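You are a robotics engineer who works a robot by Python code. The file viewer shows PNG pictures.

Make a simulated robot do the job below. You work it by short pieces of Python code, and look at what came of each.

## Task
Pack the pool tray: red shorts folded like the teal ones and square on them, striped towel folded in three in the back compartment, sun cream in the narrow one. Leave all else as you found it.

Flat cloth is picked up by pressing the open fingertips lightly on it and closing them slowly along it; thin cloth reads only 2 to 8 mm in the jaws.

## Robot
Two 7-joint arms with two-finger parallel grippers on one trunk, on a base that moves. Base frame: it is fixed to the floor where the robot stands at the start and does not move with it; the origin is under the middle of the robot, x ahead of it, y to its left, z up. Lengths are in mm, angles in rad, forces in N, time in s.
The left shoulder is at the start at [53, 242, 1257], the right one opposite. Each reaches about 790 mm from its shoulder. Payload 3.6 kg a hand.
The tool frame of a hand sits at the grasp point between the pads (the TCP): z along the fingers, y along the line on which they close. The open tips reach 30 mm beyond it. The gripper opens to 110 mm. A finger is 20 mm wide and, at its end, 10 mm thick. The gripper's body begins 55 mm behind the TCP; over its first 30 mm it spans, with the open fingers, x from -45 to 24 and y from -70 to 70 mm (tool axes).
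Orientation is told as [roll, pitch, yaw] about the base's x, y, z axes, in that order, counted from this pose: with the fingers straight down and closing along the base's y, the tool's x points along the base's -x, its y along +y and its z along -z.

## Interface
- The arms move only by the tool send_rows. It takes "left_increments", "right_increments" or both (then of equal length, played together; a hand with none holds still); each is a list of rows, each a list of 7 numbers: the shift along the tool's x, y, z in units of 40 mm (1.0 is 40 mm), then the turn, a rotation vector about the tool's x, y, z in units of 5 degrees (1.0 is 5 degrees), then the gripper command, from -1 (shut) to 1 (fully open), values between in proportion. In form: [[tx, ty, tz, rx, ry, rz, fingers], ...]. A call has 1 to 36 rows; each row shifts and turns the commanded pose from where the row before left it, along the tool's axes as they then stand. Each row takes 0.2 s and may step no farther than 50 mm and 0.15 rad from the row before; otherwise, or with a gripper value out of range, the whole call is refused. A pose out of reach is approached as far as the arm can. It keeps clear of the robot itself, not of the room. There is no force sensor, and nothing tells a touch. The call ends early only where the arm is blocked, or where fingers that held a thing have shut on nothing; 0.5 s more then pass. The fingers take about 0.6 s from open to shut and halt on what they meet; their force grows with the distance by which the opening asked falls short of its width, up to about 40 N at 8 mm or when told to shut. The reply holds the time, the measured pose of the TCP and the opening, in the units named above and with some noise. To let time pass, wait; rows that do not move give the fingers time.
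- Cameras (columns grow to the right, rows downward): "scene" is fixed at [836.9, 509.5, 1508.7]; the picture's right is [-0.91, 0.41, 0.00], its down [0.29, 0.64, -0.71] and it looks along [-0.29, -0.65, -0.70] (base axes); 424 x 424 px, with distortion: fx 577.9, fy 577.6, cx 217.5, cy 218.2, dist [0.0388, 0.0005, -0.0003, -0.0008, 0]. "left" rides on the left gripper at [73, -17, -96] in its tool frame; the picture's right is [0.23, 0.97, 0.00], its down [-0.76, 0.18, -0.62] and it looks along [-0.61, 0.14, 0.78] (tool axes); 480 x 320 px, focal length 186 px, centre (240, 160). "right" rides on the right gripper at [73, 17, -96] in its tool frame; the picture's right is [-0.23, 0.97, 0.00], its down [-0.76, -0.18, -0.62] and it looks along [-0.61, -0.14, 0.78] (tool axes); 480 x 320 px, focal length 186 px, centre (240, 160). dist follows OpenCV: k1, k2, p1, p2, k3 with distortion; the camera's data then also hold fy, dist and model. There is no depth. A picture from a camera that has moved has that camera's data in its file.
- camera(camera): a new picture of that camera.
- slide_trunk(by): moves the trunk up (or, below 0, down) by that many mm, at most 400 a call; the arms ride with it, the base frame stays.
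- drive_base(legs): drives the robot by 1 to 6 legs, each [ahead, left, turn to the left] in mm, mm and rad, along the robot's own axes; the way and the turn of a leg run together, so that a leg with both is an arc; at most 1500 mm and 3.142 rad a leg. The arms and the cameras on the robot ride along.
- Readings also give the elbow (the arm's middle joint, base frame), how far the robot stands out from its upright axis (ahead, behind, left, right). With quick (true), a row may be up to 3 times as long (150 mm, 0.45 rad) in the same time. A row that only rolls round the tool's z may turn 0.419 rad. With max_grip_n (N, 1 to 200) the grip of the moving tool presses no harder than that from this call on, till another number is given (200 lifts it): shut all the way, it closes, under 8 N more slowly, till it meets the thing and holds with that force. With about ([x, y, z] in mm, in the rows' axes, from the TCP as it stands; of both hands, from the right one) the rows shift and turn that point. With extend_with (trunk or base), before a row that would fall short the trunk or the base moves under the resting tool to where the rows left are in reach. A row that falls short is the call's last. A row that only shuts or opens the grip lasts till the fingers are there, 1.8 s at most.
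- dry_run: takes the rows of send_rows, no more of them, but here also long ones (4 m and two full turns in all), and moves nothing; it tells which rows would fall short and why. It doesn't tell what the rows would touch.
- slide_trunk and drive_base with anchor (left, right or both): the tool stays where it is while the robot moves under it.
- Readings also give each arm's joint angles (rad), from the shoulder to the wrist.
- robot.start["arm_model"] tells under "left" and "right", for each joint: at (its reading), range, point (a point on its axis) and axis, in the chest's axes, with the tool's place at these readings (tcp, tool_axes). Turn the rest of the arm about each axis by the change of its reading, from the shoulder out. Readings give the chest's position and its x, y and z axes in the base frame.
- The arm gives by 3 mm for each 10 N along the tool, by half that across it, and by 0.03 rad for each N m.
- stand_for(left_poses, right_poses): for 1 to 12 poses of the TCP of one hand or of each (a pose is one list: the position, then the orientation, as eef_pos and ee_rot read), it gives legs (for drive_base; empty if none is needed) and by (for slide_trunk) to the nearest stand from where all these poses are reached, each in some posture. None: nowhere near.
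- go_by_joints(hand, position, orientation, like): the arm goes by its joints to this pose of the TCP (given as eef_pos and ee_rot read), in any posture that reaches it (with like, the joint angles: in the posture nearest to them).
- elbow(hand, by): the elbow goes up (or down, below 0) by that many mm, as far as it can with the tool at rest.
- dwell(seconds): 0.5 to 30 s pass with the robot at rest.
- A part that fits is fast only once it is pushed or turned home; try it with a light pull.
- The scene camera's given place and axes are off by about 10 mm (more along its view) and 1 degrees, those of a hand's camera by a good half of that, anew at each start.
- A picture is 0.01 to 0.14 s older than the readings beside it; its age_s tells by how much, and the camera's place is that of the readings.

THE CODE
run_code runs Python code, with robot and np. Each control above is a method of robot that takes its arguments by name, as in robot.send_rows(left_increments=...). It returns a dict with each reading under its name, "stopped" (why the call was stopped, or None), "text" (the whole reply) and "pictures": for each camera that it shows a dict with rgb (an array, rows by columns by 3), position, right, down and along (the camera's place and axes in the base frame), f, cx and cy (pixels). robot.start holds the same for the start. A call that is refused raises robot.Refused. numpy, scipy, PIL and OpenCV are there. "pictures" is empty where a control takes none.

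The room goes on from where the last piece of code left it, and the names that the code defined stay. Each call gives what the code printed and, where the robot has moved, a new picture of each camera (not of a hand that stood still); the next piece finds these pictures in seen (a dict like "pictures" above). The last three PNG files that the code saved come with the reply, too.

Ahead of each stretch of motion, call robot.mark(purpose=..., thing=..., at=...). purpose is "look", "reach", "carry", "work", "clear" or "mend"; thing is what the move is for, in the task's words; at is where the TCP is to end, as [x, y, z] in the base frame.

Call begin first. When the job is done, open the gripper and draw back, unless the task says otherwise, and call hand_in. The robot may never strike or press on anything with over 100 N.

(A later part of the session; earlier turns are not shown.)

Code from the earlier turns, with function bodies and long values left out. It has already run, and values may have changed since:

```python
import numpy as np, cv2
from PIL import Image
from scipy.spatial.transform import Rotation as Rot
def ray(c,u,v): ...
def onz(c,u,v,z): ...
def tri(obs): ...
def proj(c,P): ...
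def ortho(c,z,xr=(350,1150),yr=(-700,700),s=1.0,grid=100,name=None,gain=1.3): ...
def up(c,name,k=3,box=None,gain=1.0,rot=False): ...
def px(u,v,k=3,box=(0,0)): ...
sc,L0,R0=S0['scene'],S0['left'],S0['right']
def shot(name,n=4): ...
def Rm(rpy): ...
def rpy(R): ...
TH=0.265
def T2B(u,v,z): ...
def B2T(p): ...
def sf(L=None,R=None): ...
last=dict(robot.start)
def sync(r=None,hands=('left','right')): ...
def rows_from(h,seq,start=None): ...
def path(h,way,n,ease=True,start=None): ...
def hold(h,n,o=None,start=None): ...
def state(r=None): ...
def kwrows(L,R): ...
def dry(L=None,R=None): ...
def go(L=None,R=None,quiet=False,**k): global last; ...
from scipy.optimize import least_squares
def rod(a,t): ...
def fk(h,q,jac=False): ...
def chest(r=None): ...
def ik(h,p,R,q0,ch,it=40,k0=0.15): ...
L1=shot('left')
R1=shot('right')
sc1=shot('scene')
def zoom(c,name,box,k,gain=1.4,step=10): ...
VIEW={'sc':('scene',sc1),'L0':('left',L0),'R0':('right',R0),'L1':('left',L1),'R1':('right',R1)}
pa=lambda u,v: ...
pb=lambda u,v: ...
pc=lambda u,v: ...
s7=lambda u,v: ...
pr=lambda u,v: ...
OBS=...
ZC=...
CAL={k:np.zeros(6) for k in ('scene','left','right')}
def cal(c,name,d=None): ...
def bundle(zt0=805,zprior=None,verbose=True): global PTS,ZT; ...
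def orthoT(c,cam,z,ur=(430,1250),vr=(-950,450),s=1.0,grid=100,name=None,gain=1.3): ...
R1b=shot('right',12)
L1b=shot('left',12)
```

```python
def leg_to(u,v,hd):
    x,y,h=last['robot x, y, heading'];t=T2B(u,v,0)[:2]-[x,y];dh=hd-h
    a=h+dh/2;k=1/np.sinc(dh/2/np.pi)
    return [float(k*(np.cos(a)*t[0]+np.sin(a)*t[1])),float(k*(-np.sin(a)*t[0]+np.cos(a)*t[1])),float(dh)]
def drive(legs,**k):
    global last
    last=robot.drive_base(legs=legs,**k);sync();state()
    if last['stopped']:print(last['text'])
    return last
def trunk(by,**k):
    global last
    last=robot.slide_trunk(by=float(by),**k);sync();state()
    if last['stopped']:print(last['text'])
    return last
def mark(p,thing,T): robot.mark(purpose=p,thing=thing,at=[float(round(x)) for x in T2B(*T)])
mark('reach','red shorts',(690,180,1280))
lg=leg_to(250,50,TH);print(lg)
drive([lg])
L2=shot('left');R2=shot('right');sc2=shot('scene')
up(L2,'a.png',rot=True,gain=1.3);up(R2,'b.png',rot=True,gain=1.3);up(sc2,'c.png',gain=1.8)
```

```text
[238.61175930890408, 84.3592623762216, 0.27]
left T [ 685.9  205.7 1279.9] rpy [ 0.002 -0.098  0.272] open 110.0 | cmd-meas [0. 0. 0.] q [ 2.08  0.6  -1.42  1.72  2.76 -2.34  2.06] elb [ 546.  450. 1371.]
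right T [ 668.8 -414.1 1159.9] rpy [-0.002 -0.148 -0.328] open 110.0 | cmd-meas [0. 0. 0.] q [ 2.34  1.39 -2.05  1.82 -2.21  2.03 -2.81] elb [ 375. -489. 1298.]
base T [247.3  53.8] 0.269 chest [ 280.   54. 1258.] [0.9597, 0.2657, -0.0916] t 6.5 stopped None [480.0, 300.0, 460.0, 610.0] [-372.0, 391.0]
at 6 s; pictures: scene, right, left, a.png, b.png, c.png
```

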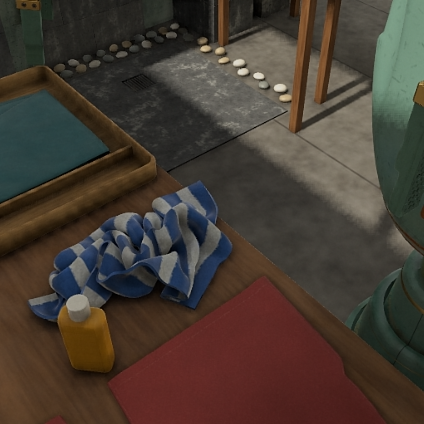

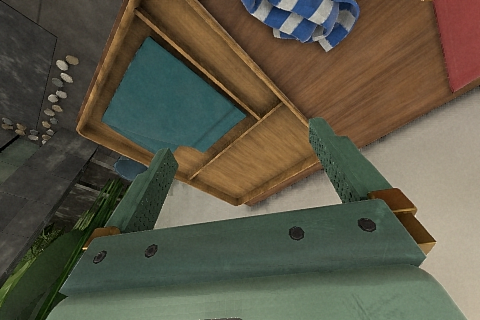

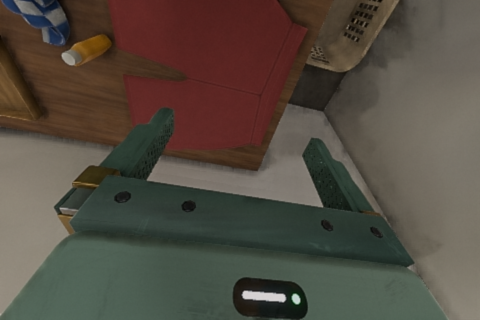

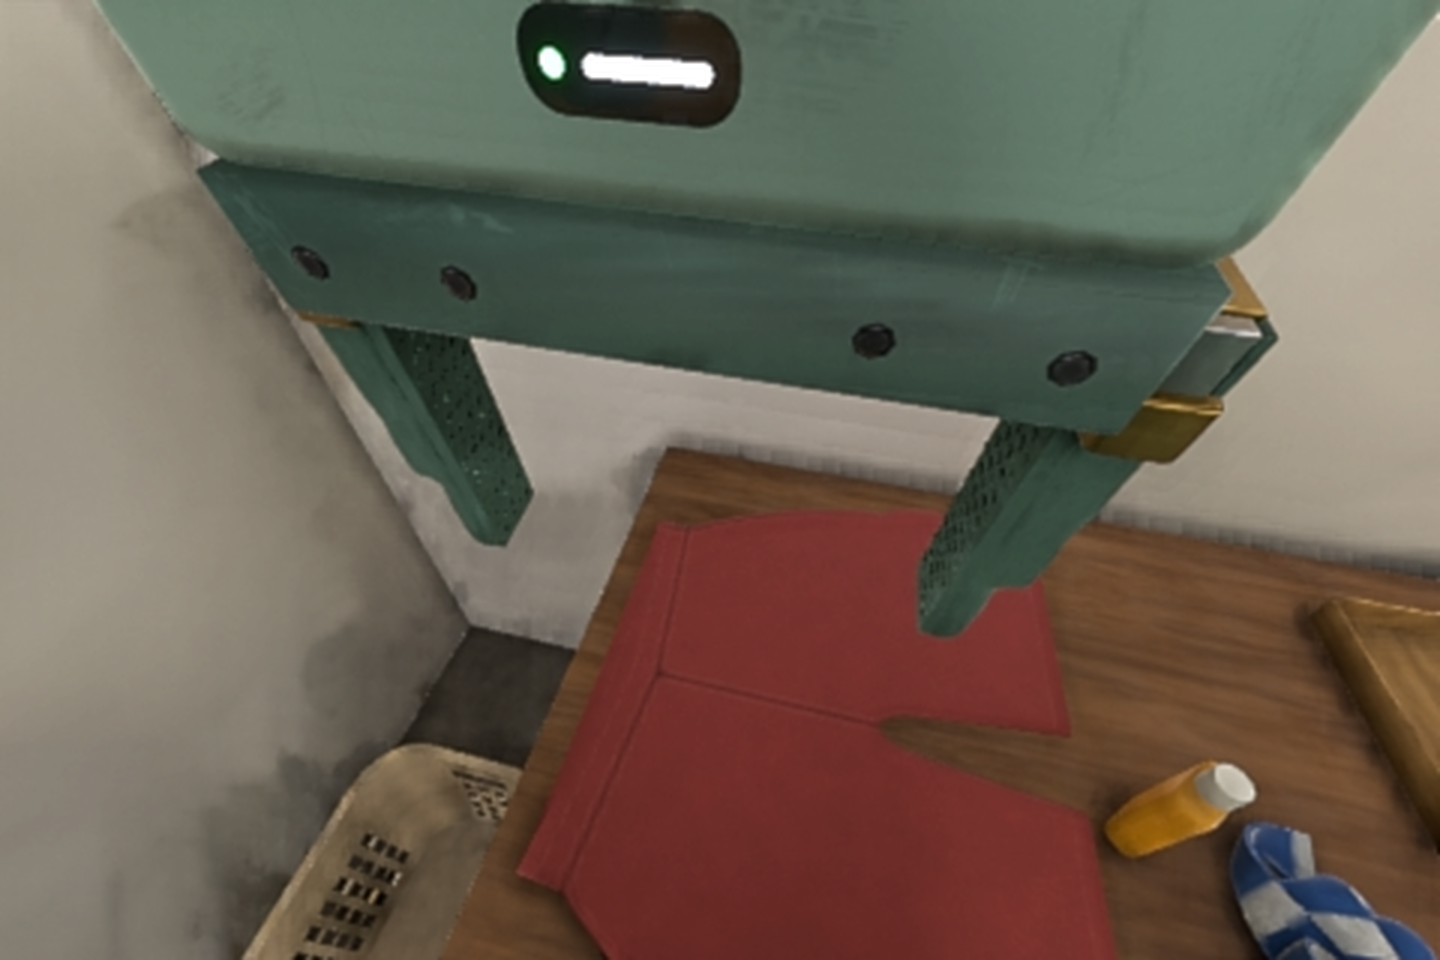

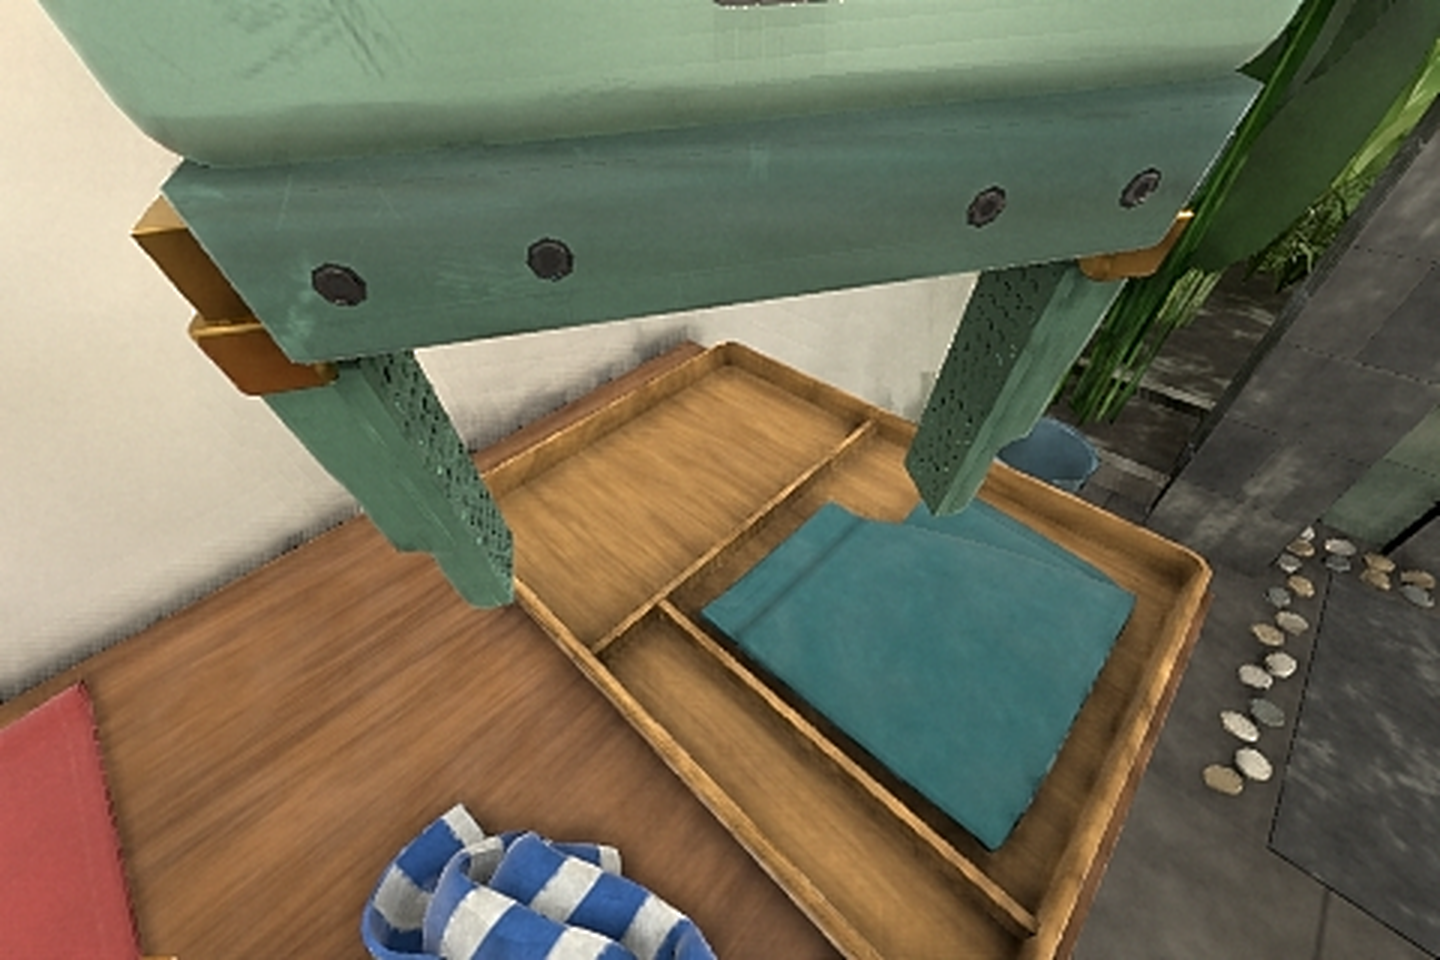

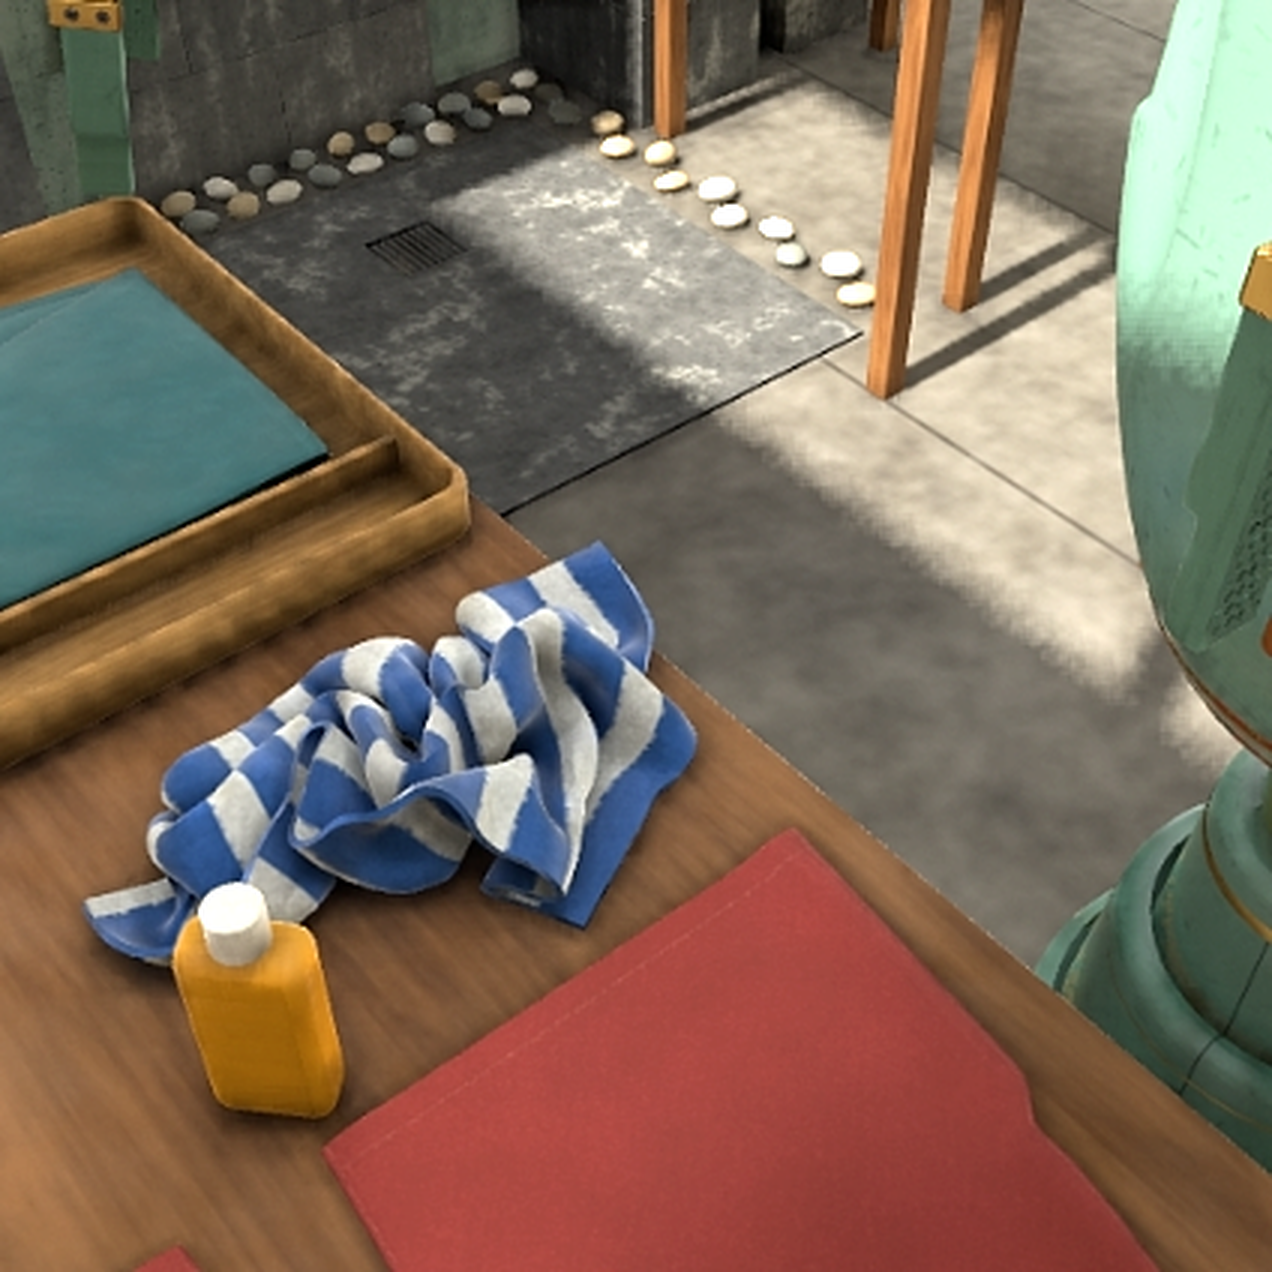

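```python
VIEW['L2']=('left',L2);VIEW['R2']=('right',R2)
def add(n,v,uv): OBS.setdefault(n,{})[v]=uv
add('hemNi','L2',pr(1088,813));add('hemFi','L2',pr(1070,736));add('crotch','L2',pr(878,724));add('waistN','L2',pr(516,873));add('cap','L2',pr(1234,786))
add('tealNL','R2',pr(995,848));add('tealFL','R2',pr(701,610));add('tealNR','R2',pr(1135,595));add('divN','R2',pr(1035,924));add('xdivR','R2',pr(872,421));add('shB','R2',pr(1269,846));add('peb','R2',pr(1224,779))
add('hemF','R2',pr(84,683));add('hemF','L1',pb(228,1146));ZC['hemF']=('t',3)
add('towC','R2',pr(461,803));add('towC','sc',px(84,902));add('towC','L2',pr(1312,835))
add('tealFR','R2',pr(832,502));add('tealFR','L1',pa(358,871))
add('divT','R2',pr(663,600));add('divT','R1',pc(1165,748))
add('xdivL','R2',pr(595,647));add('xdivL','R1',pc(1352,631))
bundle()
cL=cal(L2,'left');cR=cal(R2,'right')
for n,uv in [('waistF',(657,521)),('waistFb',(688,530)),('seamW',(661,674)),('tabFL',(668,447))]: print(n,B2T(onz(cL,*pr(*uv),ZT+3)).round())
print('wall corner',B2T(onz(cL,*pr(470,626),0)).round())
for uv in [(1120,300),(1130,520),(1170,630),(1240,740),(1200,810),(1110,900),(1040,965)]:
    o,d=ray(cal(sc2,'scene'),*px(*uv));o=B2T(o);d=B2T(d);t=((np.array([247,54])-o[:2])@d[:2])/(d[:2]@d[:2]);print(uv,(o+t*d).round(),np.linalg.norm((o+t*d)[:2]-[247,54]).round())
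orthoT(L2,'left',ZT+2,vr=(-450,450),name='a.png');orthoT(R2,'right',ZT+17,vr=(-950,-100),name='b.png',s=1.3,grid=50);
```

```text
zt 801.7089295494378 +- 5.2328391080637795 cost 27.520625059689685
scene [-0.6  8.  10.1] [-0.43 -0.19  0.7 ]
left [-3.1  2.4 -7.4] [-0.   -0.53  0.5 ]
right [  3.  -10.3  -2. ] [-0.11  0.14 -0.23]
hemN [ 529.2 -123.5  805.8] {'sc': 0.3, 'L0': 0.2, 'R0': 0.5, 'L1': 0.3}
hemNi [ 810.  -125.8  803.6] {'sc': 0.8, 'L1': 0.5, 'L0': 1.2, 'L2': 0.3}
hemFi [ 880.1 -124.3  805.2] {'sc': 0.4, 'L0': 1.0, 'L1': 0.2, 'L2': 0.4}
crotch [847.3  62.6 803.8] {'L0': 0.1, 'R0': 0.3, 'L1': 0.0, 'L2': 0.3}
waistN [652.  358.7 806.1] {'L0': 0.4, 'L1': 0.2, 'L2': 0.3}
tabNL [496.8 388.2 801.4] {'L0': 0.2, 'L1': 0.4}
towA [ 473.4 -353.8  816. ] {'sc': 0.2, 'R0': 0.5, 'L1': 0.3}
towB [ 648.5 -146.1  803.6] {'sc': 0.2, 'L0': 0.1, 'L1': 0.4}
tealNL [ 552.5 -528.1  819.4] {'sc': 0.3, 'L1': 0.8, 'R1': 0.2, 'R2': 0.1}
tealFL [ 815.9 -528.9  818.4] {'L1': 0.1, 'R1': 0.0, 'R2': 0.1}
tealNR [ 544.  -797.1  819.1] {'sc': 0.2, 'R1': 0.9, 'R2': 0.4}
divN [ 522.3 -502.1  831.3] {'sc': 0.2, 'L1': 0.6, 'R1': 1.0, 'R2': 0.3}
xdivR [ 845.2 -850.3  833.6] {'L1': 0.4, 'R1': 0.2, 'R2': 1.2}
cap [ 806.2 -164.3  935.7] {'sc': 0.2, 'L1': 0.2, 'L2': 0.4}
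shA [ -680.5 -1222.5     2. ] {'sc': 0.2, 'R1': 0.1}
shB [   85.9 -1233.3     1.5] {'R0': 0.3, 'R1': 0.4, 'R2': 0.2}
peb [  178.3 -1294.9    28.2] {'R0': 0.4, 'R1': 0.3, 'R2': 0.3}
drain [-3.0540e+02 -1.8522e+03  1.5000e+00] {'sc': 0.3, 'R1': 0.5}
hemF [1158.5 -130.9  804.9] {'R2': 0.4, 'L1': 1.6}
towC [ 830.5 -306.7  817.3] {'R2': 0.3, 'sc': 0.2, 'L2': 0.7}
tealFR [ 803.3 -704.7  829.4] {'R2': 0.5, 'L1': 0.4}
divT [ 837.7 -505.1  836.9] {'R2': 0.2, 'R1': 0.2}
xdivL [ 844.2 -437.   837. ] {'R2': 0.7, 'R1': 0.8}
waistF [1047.  357.  805.]
waistFb [1042.  313.  805.]
seamW [846. 290. 805.]
tabFL [1188.  384.  805.]
wall corner [1201.  981.    0.]
(1120, 300) [ 356. -112. 1054.] 199.0
(1130, 520) [336. -93. 925.] 172.0
(1170, 630) [313. -68. 853.] 139.0
(1240, 740) [283. -26. 780.] 88.0
(1200, 810) [288. -34. 717.] 97.0
(1110, 900) [308. -62. 620.] 131.0
(1040, 965) [329. -86. 543.] 162.0
at 6 s; pictures: a.png, b.png
```

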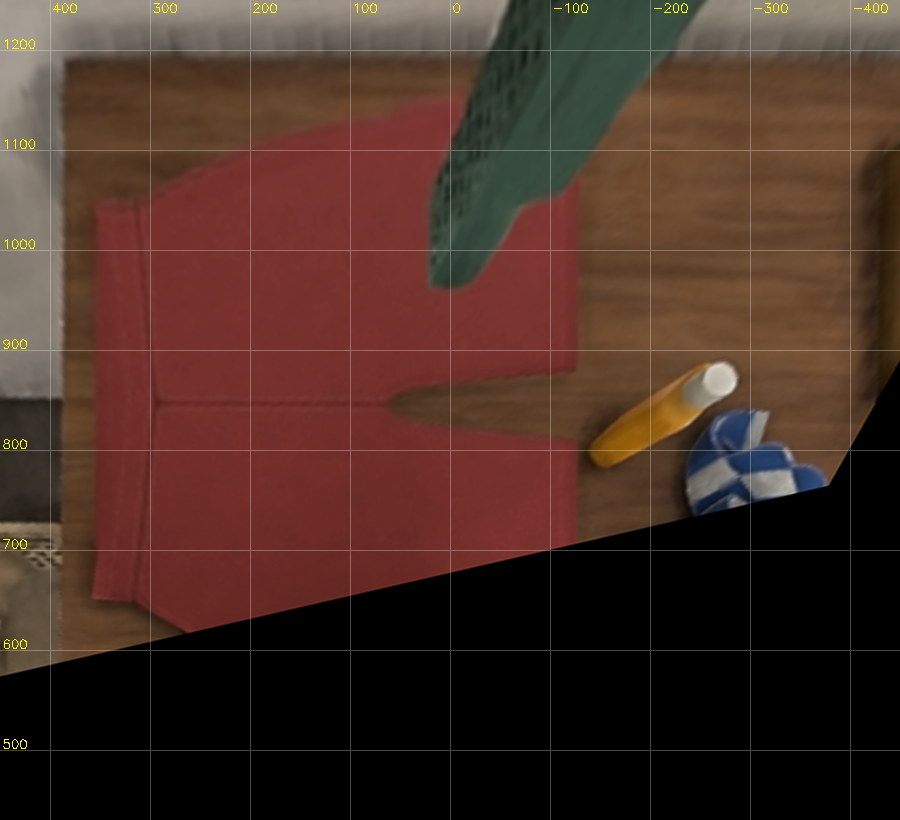

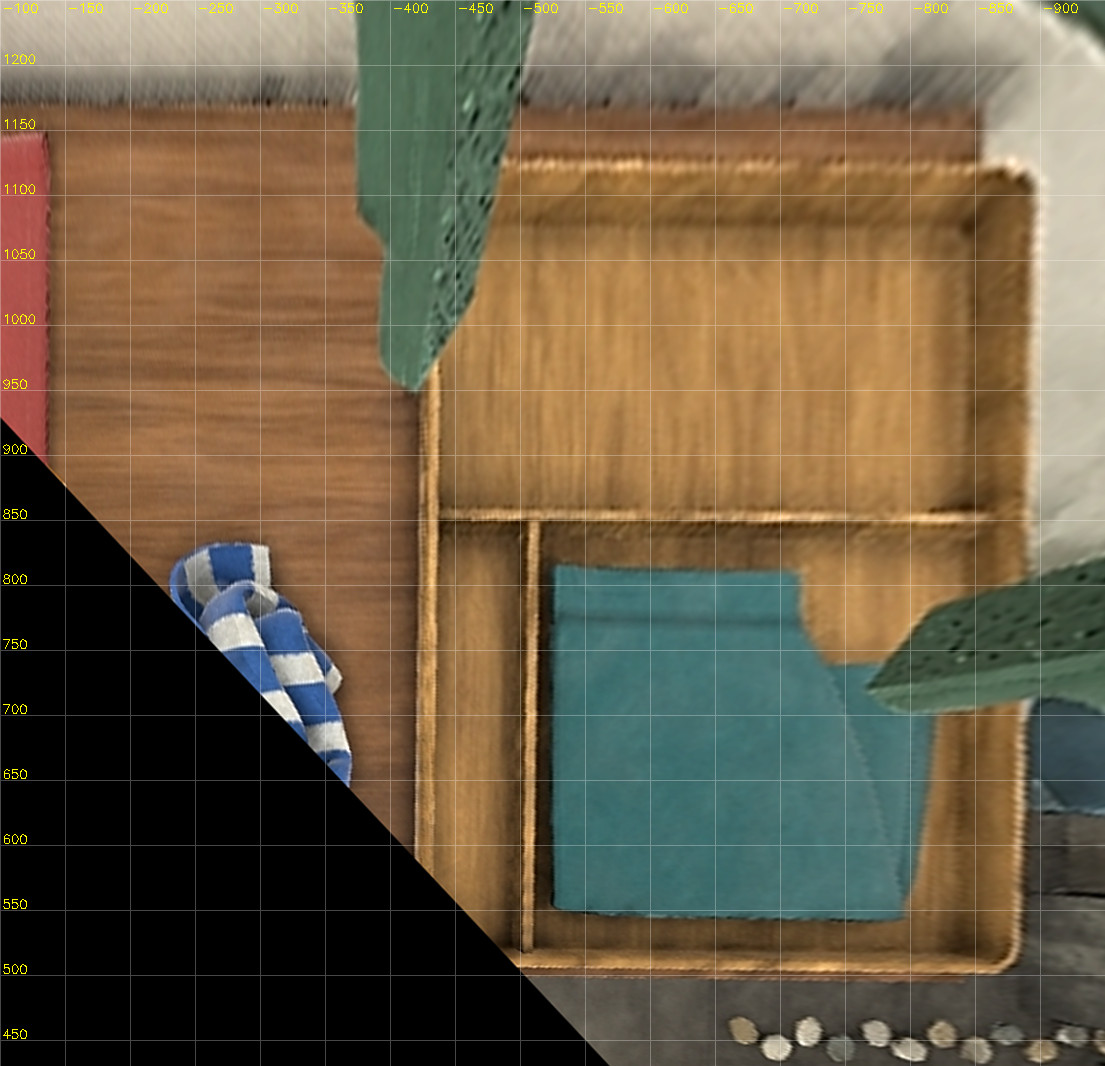

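```python
def RT(yaw=0,pitch=0,roll=0):
    # yaw about vertical relative to the table; pitch<0: fingers point along the hand's own forward
    return Rot.from_euler('z',TH+yaw).as_matrix()@Rm([roll,pitch,0])
def tipP(u,v,z,R): return T2B(u,v,z)-30*R[:,2]
def P6(u,v,z,R): return list(tipP(u,v,z,R))+list(rpy(R))
for pit in (0,-0.3,-0.5,-0.6,-0.7,-0.8):
    R=RT(0,pit)
    lg,by=sf(L=[P6(1030,325,805,R)],R=[P6(1140,-85,805,R)])
    print(pit,lg,by)
def longrow(h,p,R,o=110):
    return rows_from(h,[(p,R,o)])
for pit in (0,-0.6):
  for u in (850,900,950,1000,1050,1100,1140):
    R=RT(0,pit)
    print(pit,u,robot.dry_run(right_increments=longrow('right',tipP(u,-188,805,R),R))['text'])
```

```text
0 None None
-0.3 [[150.0, 0.0, 0.0], [0.0, 0.0, 0.262]] -100.0
-0.5 [[150.0, 0.0, 0.0], [0.0, 0.0, 0.262]] -100.0
-0.6 [[150.0, 0.0, 0.0], [0.0, 0.0, 0.262]] -100.0
-0.7 [[150.0, 0.0, 0.0], [0.0, 0.0, 0.262]] -100.0
-0.8 [[150.0, 0.0, 0.0], [0.0, 0.0, 0.262]] -100.0
0 850 right hand would fall short: row 1 (row 1: joint 7 at its end (1 is at the shoulder); short by 30.0 mm and 0.035 rad; another posture of the arm reaches the last pose; with extend_with the robot looks for a place from which the rows are in reach)
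0 900 right hand would fall short: row 1 (row 1: joint 7 at its end (1 is at the shoulder); short by 93.0 mm and 0.122 rad; the last pose is in reach with the trunk moved by -150.0 mm; with extend_with the robot looks for a place from which the rows are in reach)
0 950 right hand would fall short: row 1 (row 1: joint 7 at its end (1 is at the shoulder); short by 152.0 mm and 0.192 rad; the last pose is in reach with the trunk moved by -250.0 mm; with extend_with the robot looks for a place from which the rows are in reach)
0 1000 right hand would fall short: row 1 (row 1: joint 7 at its end (1 is at the shoulder); short by 207.0 mm and 0.244 rad; the last pose is in reach with the trunk moved by -300.0 mm; with extend_with the robot looks for a place from which the rows are in reach)
0 1050 right hand would fall short: row 1 (row 1: joint 7 at its end (1 is at the shoulder); short by 259.0 mm and 0.297 rad; no clear posture reaches the last pose from here; it does with the base 100.0 mm ahead and 0.0 to the left and the trunk moved by -300.0; with extend_with the robot looks for a place from which the rows are in reach)
0 1100 right hand would fall short: row 1 (row 1: joint 7 at its end (1 is at the shoulder); short by 311.0 mm and 0.314 rad; no clear posture reaches the last pose from here; it does with the base 200.0 mm ahead and 0.0 to the left and the trunk moved by -150.0; with extend_with the robot looks for a place from which the rows are in reach)
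0 1140 right hand would fall short: row 1 (row 1: joint 7 at its end (1 is at the shoulder); short by 351.0 mm and 0.349 rad; no clear posture reaches the last pose from here; it does with the base 200.0 mm ahead and 0.0 to the left and the trunk moved by -300.0; with extend_with the robot looks for a place from which the rows are in reach)
-0.6 850 every row is in reach
-0.6 900 every row is in reach
-0.6 950 every row is in reach
-0.6 1000 right hand would fall short: row 1 (row 1: joint 7 at its end (1 is at the shoulder); short by 44.0 mm and 0.07 rad; the last pose is in reach with the trunk moved by -150.0 mm; with extend_with the robot looks for a place from which the rows are in reach)
-0.6 1050 right hand would fall short: row 1 (row 1: joint 7 at its end (1 is at the shoulder); short by 106.0 mm and 0.14 rad; the last pose is in reach with the trunk moved by -200.0 mm; with extend_with the robot looks for a place from which the rows are in reach)
-0.6 1100 right hand would fall short: row 1 (row 1: joint 7 at its end (1 is at the shoulder); short by 167.0 mm and 0.227 rad; the last pose is in reach with the trunk moved by -300.0 mm; with extend_with the robot looks for a place from which the rows are in reach)
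-0.6 1140 right hand would fall short: row 1 (row 1: joint 7 at its end (1 is at the shoulder); short by 216.0 mm and 0.262 rad; the last pose is in reach with the trunk moved by -300.0 mm; with extend_with the robot looks for a place from which the rows are in reach)
at 6 s; pictures: scene
```

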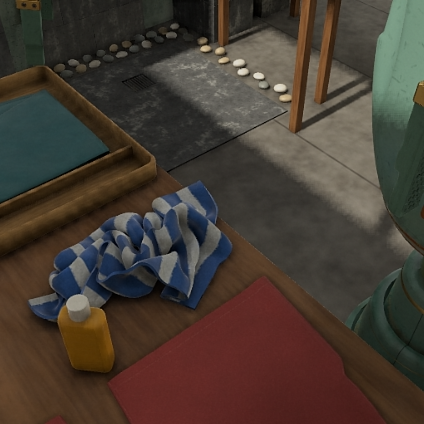

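```python
print(sf(R=[[300,-500,500,0,0,0]]),sf(R=[[300,-500,350,0,0,0]]))
mark('reach','red shorts',(686,206,1130))
trunk(-150)
L3=shot('left');R3=shot('right');sc3=shot('scene')
up(sc3,'c.png',gain=1.8)
```

```text
([[0.0, -150.0, 0.0]], -200.0) ([[-150.0, -150.0, 0.0]], -300.0)
left T [ 684.2  205.9 1130.5] rpy [ 0.005 -0.101  0.273] open 110.0 | cmd-meas [0. 0. 0.] q [ 2.58  0.65 -1.8   1.91  2.77 -1.94  1.83] elb [ 538.  463. 1287.]
right T [ 667.1 -414.7 1011.3] rpy [-0.003 -0.15  -0.33 ] open 110.0 | cmd-meas [0. 0. 0.] q [ 1.83  1.54 -1.28  1.99 -2.38  2.24 -2.91] elb [ 387. -499. 1113.]
base T [247.2  53.8] 0.269 chest [ 328.   54. 1108.] [0.9387, 0.2599, -0.2264] t 8.9 stopped None [480.0, 300.0, 480.0, 620.0] [-222.0, 541.0]
at 9 s; pictures: scene, right, left, c.png
```

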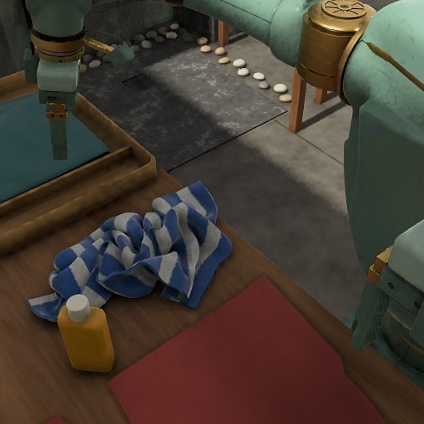

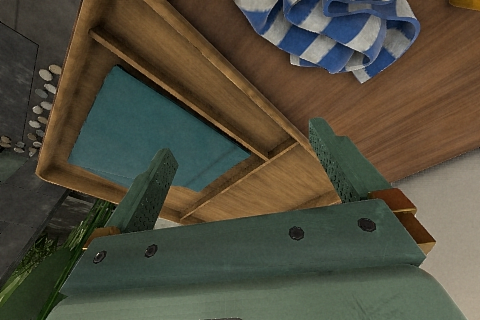

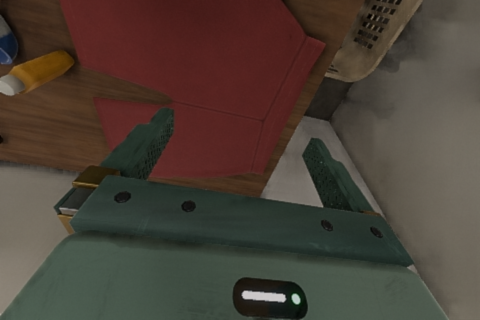

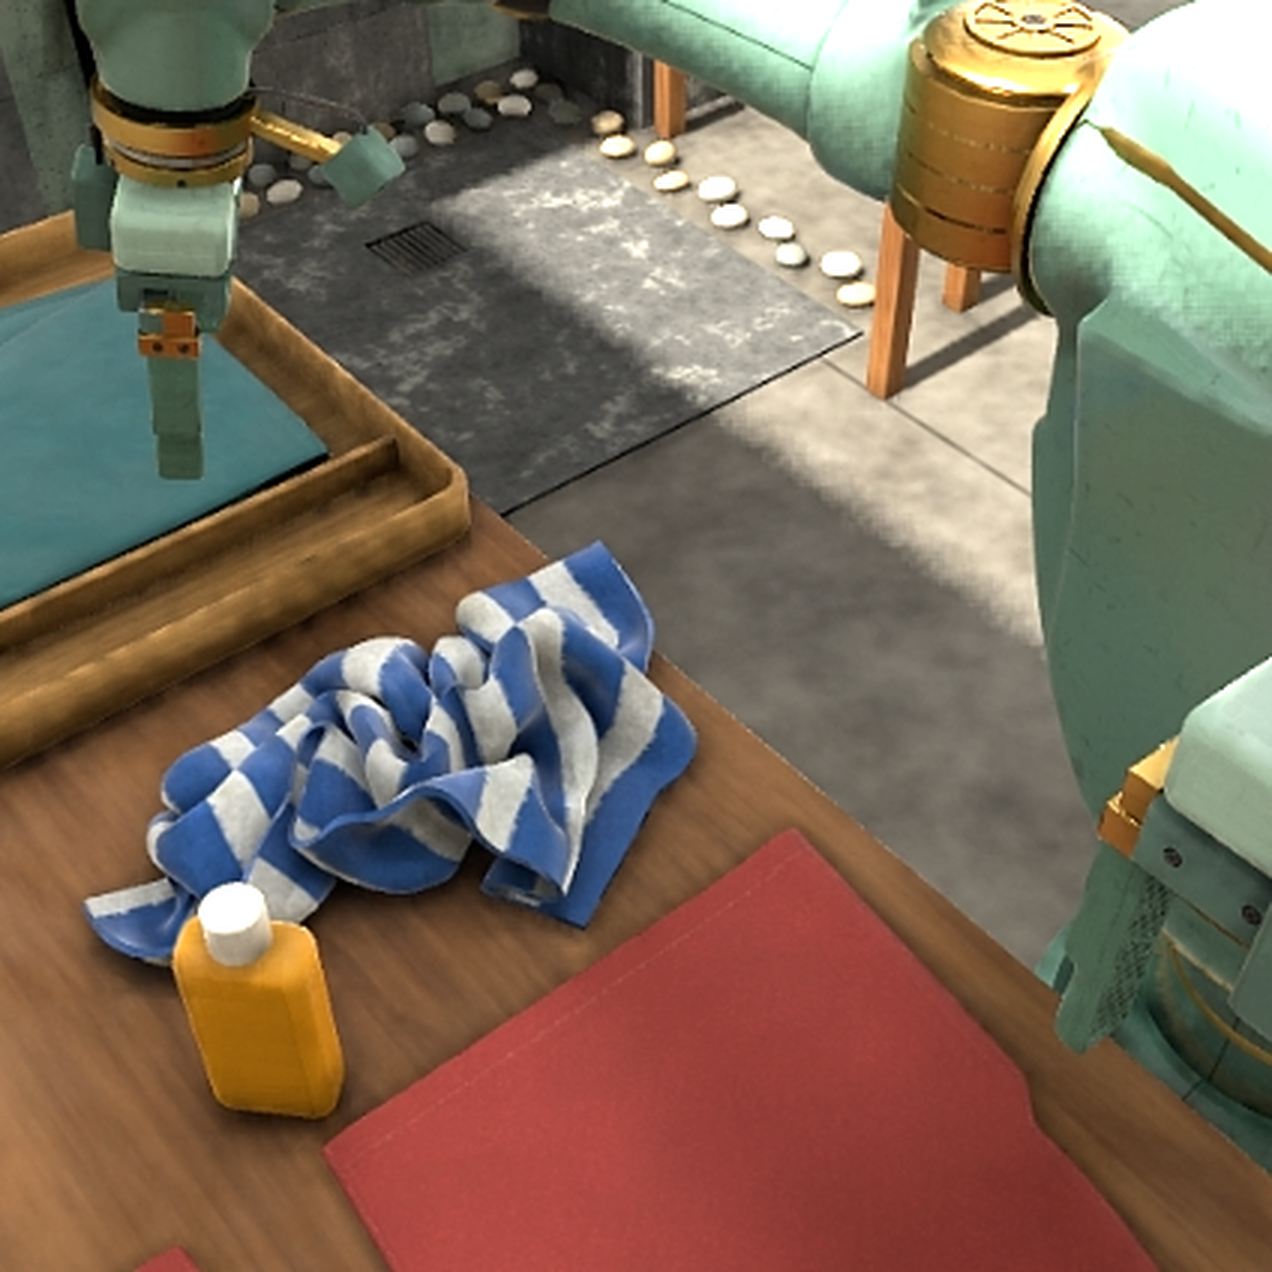

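```python
for u in (1000,1040,1080,1120,1160,1200,1240):
    R=RT(0,-0.6)
    print(u,sf(L=[P6(u,290,805,R)],R=[P6(u,-185,805,R)]))
def chest_at(u,v,hd,tr=-150):
    # measured: tr=0: x 33, pitch .092 ; tr=-150: x 81, pitch .228
    x=np.interp(tr,[-300,-150,0],[190,81,33]);p=np.interp(tr,[-300,-150,0],[.5,.228,.092])
    Rz=Rot.from_euler('z',TH+hd).as_matrix()
    return T2B(u,v,1258+tr)+Rz@[x,0,0],Rz@Rot.from_euler('y',p).as_matrix()
QL=np.array([1.5,0.62,-1.4,1.4,2.0,-1.8,1.4]);QR=np.array([1.6,0.6,-1.8,1.4,-2,1.5,-2.4])
for bu,hd in [(320,0),(340,0),(340,0.15),(360,0),(360,0.15)]:
  for pit in (-0.5,-0.6,-0.7):
    ch=chest_at(bu,54,hd);R=RT(0,pit)
    ql,el,_=ik('left',tipP(1030,325,805,R),R,QL,ch,80);qr,er,elb=ik('right',tipP(1140,-85,805,R),R,QR,ch,80)
    print(bu,hd,pit,ql.round(2),round(el),qr.round(2),round(er),B2T(elb).round())
```

```text
1000 ([[75.0, 0.0, 0.0]], 0.0)
1040 ([], -200.0)
1080 ([], -200.0)
1120 ([], -200.0)
1160 (None, None)
1200 (None, None)
1240 (None, None)
320 0 -0.5 [ 1.41  0.64 -1.24  1.28  1.34 -1.36  1.03] 0 [ 1.59 -0.27 -1.82  0.05 -1.67  1.14 -2.98] 153 [ 705.  -78. 1035.]
320 0 -0.6 [ 1.36  0.69 -1.24  1.38  1.2  -1.27  1.09] 0 [ 1.6  -0.14 -1.85  0.17 -1.72  0.92 -2.98] 69 [ 717. -115. 1035.]
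320 0 -0.7 [ 1.32  0.73 -1.24  1.45  1.05 -1.18  1.15] 0 [ 1.62 -0.03 -1.86  0.31 -1.91  0.78 -2.8 ] 0 [ 725. -151. 1040.]
340 0 -0.5 [ 1.39  0.7  -1.25  1.4   1.33 -1.38  1.11] 0 [ 1.66 -0.01 -1.9   0.36 -1.78  1.03 -2.89] 33 [ 747. -157. 1053.]
340 0 -0.6 [ 1.35  0.75 -1.25  1.49  1.19 -1.29  1.16] 0 [ 1.67  0.04 -1.9   0.48 -1.9   0.91 -2.78] 0 [ 749. -174. 1055.]
340 0 -0.7 [ 1.3   0.78 -1.25  1.56  1.03 -1.21  1.22] 0 [ 1.7   0.14 -1.98  0.71 -2.07  0.8  -2.46] 0 [ 750. -204. 1063.]
340 0.15 -0.5 [ 1.44  0.42 -1.27  1.17  1.32 -1.36  0.99] 0 [ 1.75  0.36 -1.94  0.79 -1.93  1.   -2.68] 0 [ 785. -207. 1078.]
340 0.15 -0.6 [ 1.39  0.47 -1.27  1.28  1.18 -1.28  1.05] 0 [ 1.76  0.42 -1.98  0.95 -2.09  0.91 -2.44] 0 [ 782. -227. 1082.]
340 0.15 -0.7 [ 1.35  0.52 -1.27  1.36  1.04 -1.19  1.11] 0 [ 1.77  0.46 -2.02  1.07 -2.28  0.84 -2.21] 0 [ 780. -239. 1083.]
360 0 -0.5 [ 1.37  0.76 -1.27  1.51  1.32 -1.4   1.17] 0 [ 1.7   0.08 -1.91  0.55 -1.88  1.02 -2.83] 0 [ 771. -184. 1065.]
360 0 -0.6 [ 1.33  0.8  -1.26  1.59  1.18 -1.32  1.22] 0 [ 1.73  0.17 -1.97  0.78 -2.01  0.91 -2.54] 0 [ 771. -213. 1073.]
360 0 -0.7 [ 1.28  0.83 -1.25  1.66  1.02 -1.24  1.28] 0 [ 1.75  0.22 -2.02  0.92 -2.19  0.82 -2.29] 0 [ 769. -229. 1076.]
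360 0.15 -0.5 [ 1.42  0.49 -1.28  1.3   1.31 -1.39  1.07] 0 [ 1.78  0.43 -1.97  0.98 -2.02  1.01 -2.54] 0 [ 802. -231. 1088.]
360 0.15 -0.6 [ 1.38  0.53 -1.28  1.4   1.18 -1.31  1.12] 0 [ 1.79  0.48 -2.    1.11 -2.18  0.93 -2.33] 0 [ 799. -246. 1090.]
360 0.15 -0.7 [ 1.33  0.57 -1.27  1.47  1.02 -1.23  1.17] 0 [ 1.8   0.51 -2.04  1.21 -2.37  0.88 -2.11] 0 [ 796. -256. 1090.]
at 9 s; pictures: scene
```

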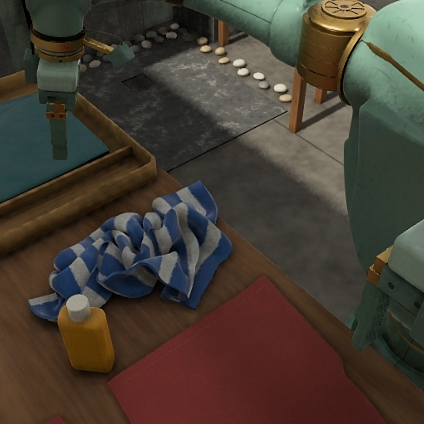

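```python
def simseq(h,poses,ch,q0,pr=True,it=25):
    q=np.array(q0,float);worst=0
    for p,R in poses:
        q,e,el=ik(h,p,R,q,ch,it);worst=max(worst,e)
        if pr:print('  ',h,B2T(p).round(),q.round(2),round(e),B2T(el).round())
    return q,worst
def arc(u0,v,a,k=0.97,pit=-0.6,yaw=0):
    r=(u0-846)*k;R=RT(yaw,pit)
    return tipP(846+r*np.cos(a),v,806+r*np.sin(a),R),R
chA=chest_at(340,45,0.15);
for h,u0,v in (('left',1030,295),('right',1142,-55)):
    q,_=simseq(h,[arc(u0,v,a,pit=-0.55) for a in np.linspace(0,np.pi/2,4)],chA,QL if h=='left' else QR,it=60)
    for hd in (0.15,0):
        print(hd)
        simseq(h,[arc(u0,v,a,pit=-0.65) for a in np.linspace(np.pi/2,np.pi,4)],chest_at(120,70,hd),q,it=60)
rng=np.random.default_rng(0)
for i in range(12):
    q0=QR.copy();q0[4:]=rng.uniform(-2.5,2.5,3)
    q,e,el=ik('right',*arc(1142,-55,0,pit=-0.55),q0,chA,100)
    if e<2:print(q.round(2))
```

```text
left [1009.  295.  832.] [ 1.42  0.43 -1.29  1.26  1.24 -1.34  1.09] 0 [ 662.  444. 1003.]
   left [985. 295. 921.] [ 1.55  0.52 -1.26  1.48  1.43 -1.59  1.24] 0 [ 658.  470. 1043.]
   left [920. 295. 986.] [ 1.71  0.68 -1.32  1.8   1.64 -1.75  1.48] 0 [ 635.  509. 1089.]
   left [ 830.  295. 1010.] [ 1.88  0.85 -1.43  2.16  1.79 -1.8   1.72] 0 [ 594.  546. 1127.]
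0.15
   left [ 828.  295. 1008.] [ 1.76  0.33 -1.3   1.16  1.48 -1.52  1.11] 0 [ 472.  444. 1100.]
   left [739. 295. 984.] [ 1.71  0.57 -1.35  1.69  1.48 -1.64  1.45] 0 [ 435.  509. 1085.]
   left [673. 295. 919.] [ 1.56  0.7  -1.4   1.98  1.32 -1.64  1.63] 0 [ 404.  539. 1049.]
   left [649. 295. 830.] [ 1.31  0.72 -1.4   2.    1.04 -1.55  1.63] 0 [380. 539. 990.]
0
   left [ 828.  295. 1008.] [ 1.75  0.62 -1.31  1.4   1.51 -1.57  1.24] 0 [ 490.  470. 1099.]
   left [739. 295. 984.] [ 1.71  0.83 -1.36  1.86  1.5  -1.66  1.53] 0 [ 451.  523. 1090.]
   left [673. 295. 919.] [ 1.55  0.95 -1.39  2.14  1.33 -1.65  1.71] 0 [ 420.  549. 1058.]
   left [649. 295. 830.] [ 1.27  0.95 -1.39  2.15  1.02 -1.54  1.73] 0 [ 399.  550. 1006.]
   right [1117.  -55.  832.] [ 1.76  0.32 -1.96  0.88 -2.05  0.99 -2.49] 0 [ 786. -205. 1081.]
   right [1079.  -55.  975.] [ 2.09  0.47 -1.98  1.25 -2.05  1.26 -2.48] 0 [ 771. -252. 1176.]
   right [ 974.  -55. 1080.] [ 2.37  0.63 -1.91  1.7  -2.1   1.57 -2.4 ] 0 [ 728. -304. 1240.]
   right [ 830.  -55. 1119.] [ 2.5   0.76 -1.71  2.16 -2.11  1.89 -2.23] 0 [ 693. -341. 1260.]
0.15
   right [ 828.  -55. 1117.] [ 2.36  0.57 -1.94  1.4  -2.05  1.45 -2.58] 0 [ 513. -263. 1243.]
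   right [ 684.  -55. 1079.] [ 2.42  0.81 -1.88  2.09 -2.27  1.66 -2.22] 0 [ 479. -330. 1234.]
   right [579. -55. 973.] [ 2.35  0.81 -2.05  2.49 -2.57  1.71 -1.73] 25 [ 490. -329. 1215.]
   right [541. -55. 830.] [ 2.22  0.31 -2.55  2.49 -2.84  1.54 -0.93] 50 [ 549. -191. 1206.]
0
   right [ 828.  -55. 1117.] [ 2.31  0.31 -1.92  1.17 -1.94  1.37 -2.65] 0 [ 492. -240. 1244.]
   right [ 684.  -55. 1079.] [ 2.39  0.58 -1.87  1.93 -2.18  1.52 -2.2 ] 0 [ 453. -319. 1252.]
   right [579. -55. 973.] [ 2.33  0.59 -2.02  2.4  -2.49  1.56 -1.7 ] 0 [ 462. -324. 1232.]
   right [541. -55. 830.] [ 2.2   0.21 -2.5   2.42 -2.84  1.44 -1.03] 35 [ 513. -220. 1202.]
[ 1.44  0.32 -1.17  0.88  1.15 -1.34  1.1 ]
[ 1.49  0.33 -1.3   0.88  1.23 -1.28  1.13]
[ 1.76  0.32 -1.97  0.88 -2.04  0.98 -2.49]
[ 1.76  0.32 -1.97  0.88 -2.04  0.98 -2.49]
[ 1.58  0.35 -1.52  0.88  1.35 -1.2   1.15]
[ 1.6   0.35 -1.57  0.88  1.39 -1.17  1.16]
[ 1.25  0.16 -0.58  0.88  0.77 -1.51  0.93]
at 9 s; pictures: none, as the robot has not moved
```

```python
ch=chest();qr0=np.array(last['right_joint angles'])
Rg=RT(-0.15,-0.5);pg=T2B(830,-170,1070)
qg,e,el=ik('right',pg,Rg,[1.6,0.6,-1.3,1.7,1.5,-1.7,1.4],ch,100);print(qg.round(2),e,B2T(el).round())
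for s in np.linspace(0,1,9):
    p,R=fk('right',qr0+(qg-qr0)*s);print(round(s,2),B2T(ch[0]+ch[1]@p).round(),B2T(ch[1]@R[:,2]).round(2))
QRm=qg.copy()
q,_=simseq('right',[arc(1142,-55,a,pit=-0.55) for a in np.linspace(0,np.pi/2,4)],chA,QRm,it=60)
simseq('right',[arc(1142,-55,a,pit=-0.65) for a in np.linspace(np.pi/2,np.pi,4)],chest_at(100,70,0.05),q,it=60);
```

```text
[ 2.1   0.79 -1.54  1.82  1.99 -1.9   1.78] 0.0026691160523399536 [ 578. -388. 1176.]
0.0 [ 667. -415. 1012.] [ 0.12 -0.09 -0.99]
0.12 [ 718. -313. 1031.] [ 0.28  0.33 -0.9 ]
0.25 [ 750. -210. 1095.] [ 0.35  0.73 -0.58]
0.38 [ 779. -150. 1188.] [ 0.42  0.9  -0.12]
0.5 [ 826. -144. 1258.] [0.6  0.77 0.22]
0.62 [ 884. -164. 1263.] [0.84 0.5  0.22]
0.75 [ 915. -177. 1204.] [ 0.96  0.25 -0.12]
0.88 [ 893. -175. 1124.] [ 0.82  0.09 -0.57]
1.0 [ 830. -170. 1070.] [ 0.47 -0.07 -0.88]
   right [1117.  -55.  832.] [ 1.53  0.34 -1.41  0.88  1.29 -1.24  1.14] 0 [ 777. -212. 1029.]
   right [1079.  -55.  975.] [ 1.73  0.49 -1.33  1.25  1.53 -1.67  1.39] 0 [ 778. -257. 1091.]
   right [ 974.  -55. 1080.] [ 2.06  0.66 -1.49  1.7   1.92 -1.92  1.78] 0 [ 751. -308. 1175.]
   right [ 830.  -55. 1119.] [ 2.44  0.76 -1.64  2.16  2.25 -1.96  2.16] 0 [ 700. -341. 1249.]
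   right [ 828.  -55. 1117.] [ 2.01  0.37 -1.37  1.12  1.7  -1.74  1.32] 0 [ 509. -237. 1173.]
   right [ 684.  -55. 1079.] [ 2.09  0.66 -1.52  1.91  1.83 -1.86  1.88] 0 [ 472. -323. 1182.]
   right [579. -55. 973.] [ 2.    0.74 -1.69  2.39  1.64 -1.89  2.32] 0 [ 466. -343. 1150.]
   right [541. -55. 830.] [ 1.26  0.74 -1.54  2.41  1.12 -2.1   2.34] 0 [ 436. -344.  976.]
at 9 s; pictures: none, as the robot has not moved
```

```python
mark('reach','red shorts',(830,-170,1070))
try:
    last=robot.go_by_joints(hand='right',position=[float(x) for x in pg],orientation=[float(x) for x in rpy(Rg)],like=[float(x) for x in qg]);sync();state()
except robot.Refused as e: print('refused',e)
R4=shot('right');sc4=shot('scene');up(R4,'a.png',rot=True,gain=1.3)
```

```text
left T [ 685.2  205.8 1130. ] rpy [ 0.005 -0.099  0.273] open 110.0 | cmd-meas [0. 0. 0.] q [ 2.58  0.65 -1.8   1.9   2.77 -1.94  1.83] elb [ 539.  463. 1286.]
right T [ 830.5 -170.6 1069.8] rpy [-0.002 -0.501  0.118] open 110.0 | cmd-meas [0. 0. 0.] q [ 2.11  0.79 -1.54  1.82  1.99 -1.9   1.78] elb [ 577. -389. 1177.]
base T [247.3  53.8] 0.269 chest [ 328.   54. 1108.] [0.9386, 0.2598, -0.227] t 14.8 stopped None [610.0, 300.0, 480.0, 510.0] [-221.0, 542.0]
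at 15 s; pictures: scene, right, a.png
```

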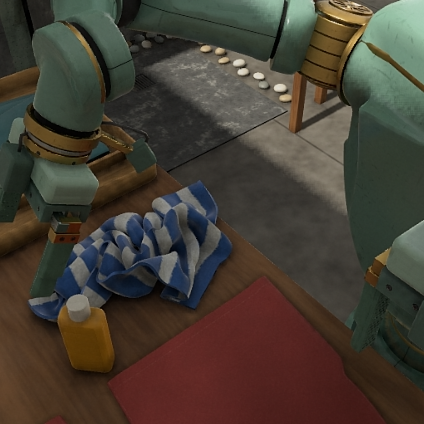

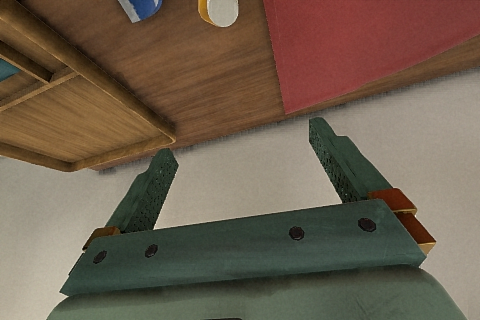

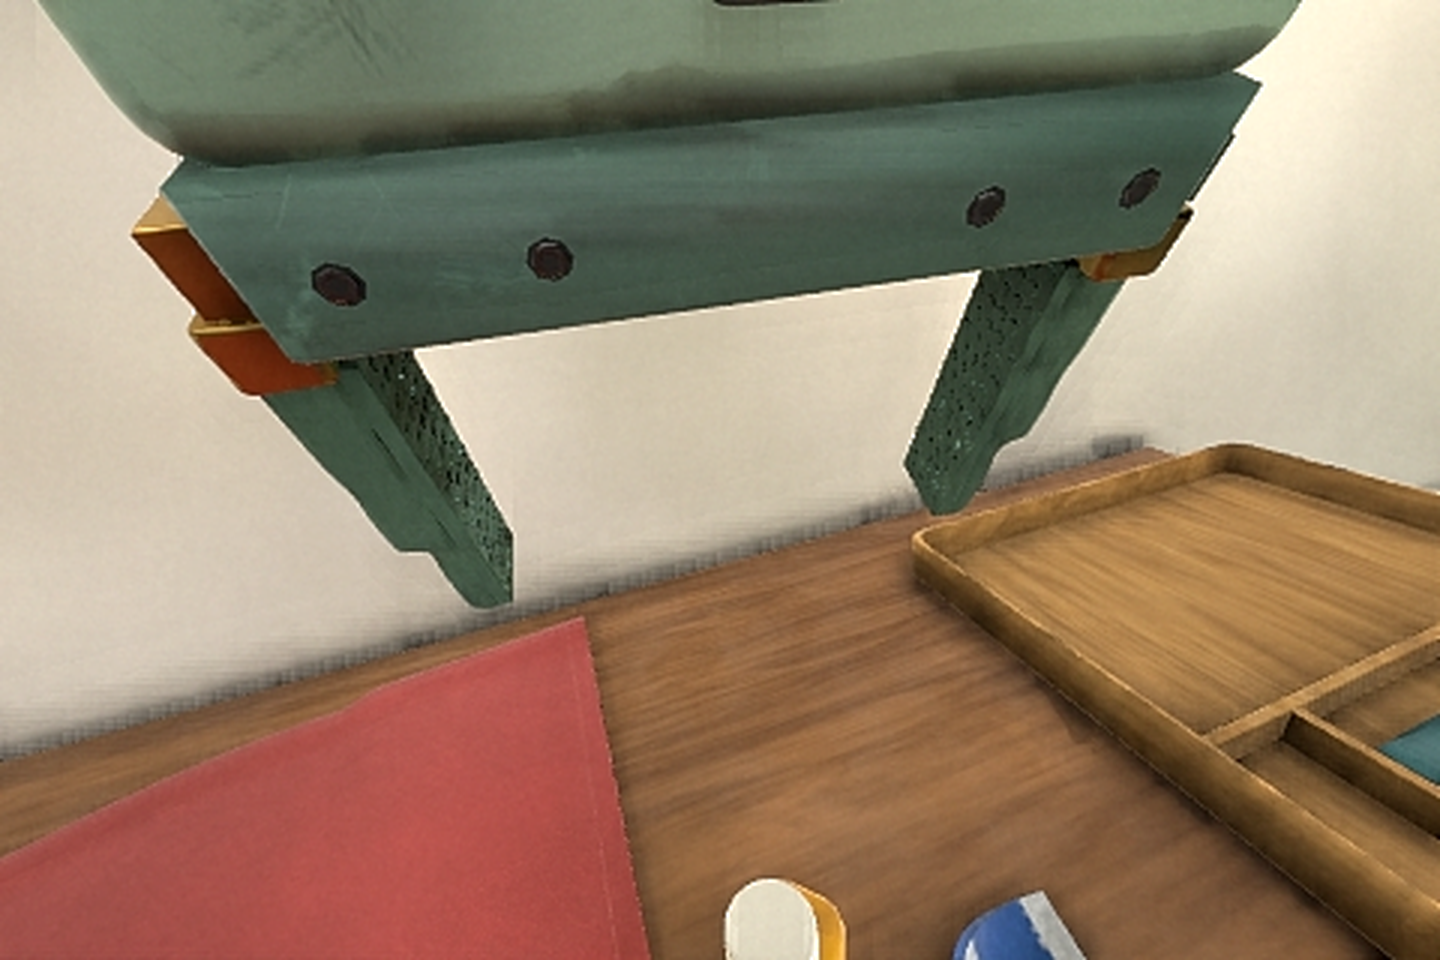

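```python
c=cal(L1,'left')
print('leg foot',B2T(onz(c,*pb(720,65),0)).round(),B2T(onz(c,*pb(708,108),0)).round(),'basket',B2T(onz(c,*pb(910,100),0)).round(), 'right leg',B2T(onz(c,*pa(635,127),0)).round())
mark('reach','red shorts',(950,-90,1070))
drive([leg_to(338,40,TH+0.15)])
L5=shot('left');R5=shot('right');sc5=shot('scene');up(sc5,'c.png',gain=1.8)
```

```text
leg foot [517. 341.   0.] [550. 335.   0.] basket [552. 530.  -0.] right leg [ 516. -817.   -0.]
left T [ 749.3  254.5 1129.4] rpy [ 0.005 -0.099  0.419] open 110.0 | cmd-meas [0. 0. 0.] q [ 2.58  0.65 -1.8   1.9   2.76 -1.94  1.83] elb [ 566.  487. 1286.]
right T [ 948.   -96.3 1069.4] rpy [-0.001 -0.499  0.267] open 110.0 | cmd-meas [0. 0. 0.] q [ 2.1   0.79 -1.54  1.82  1.99 -1.9   1.78] elb [ 729. -349. 1177.]
base T [336.8  36.3] 0.417 chest [ 418.   52. 1108.] [0.8902, 0.3946, -0.2275] t 17.0 stopped None [610.0, 310.0, 480.0, 510.0] [-222.0, 542.0]
at 17 s; pictures: scene, right, left, c.png
```

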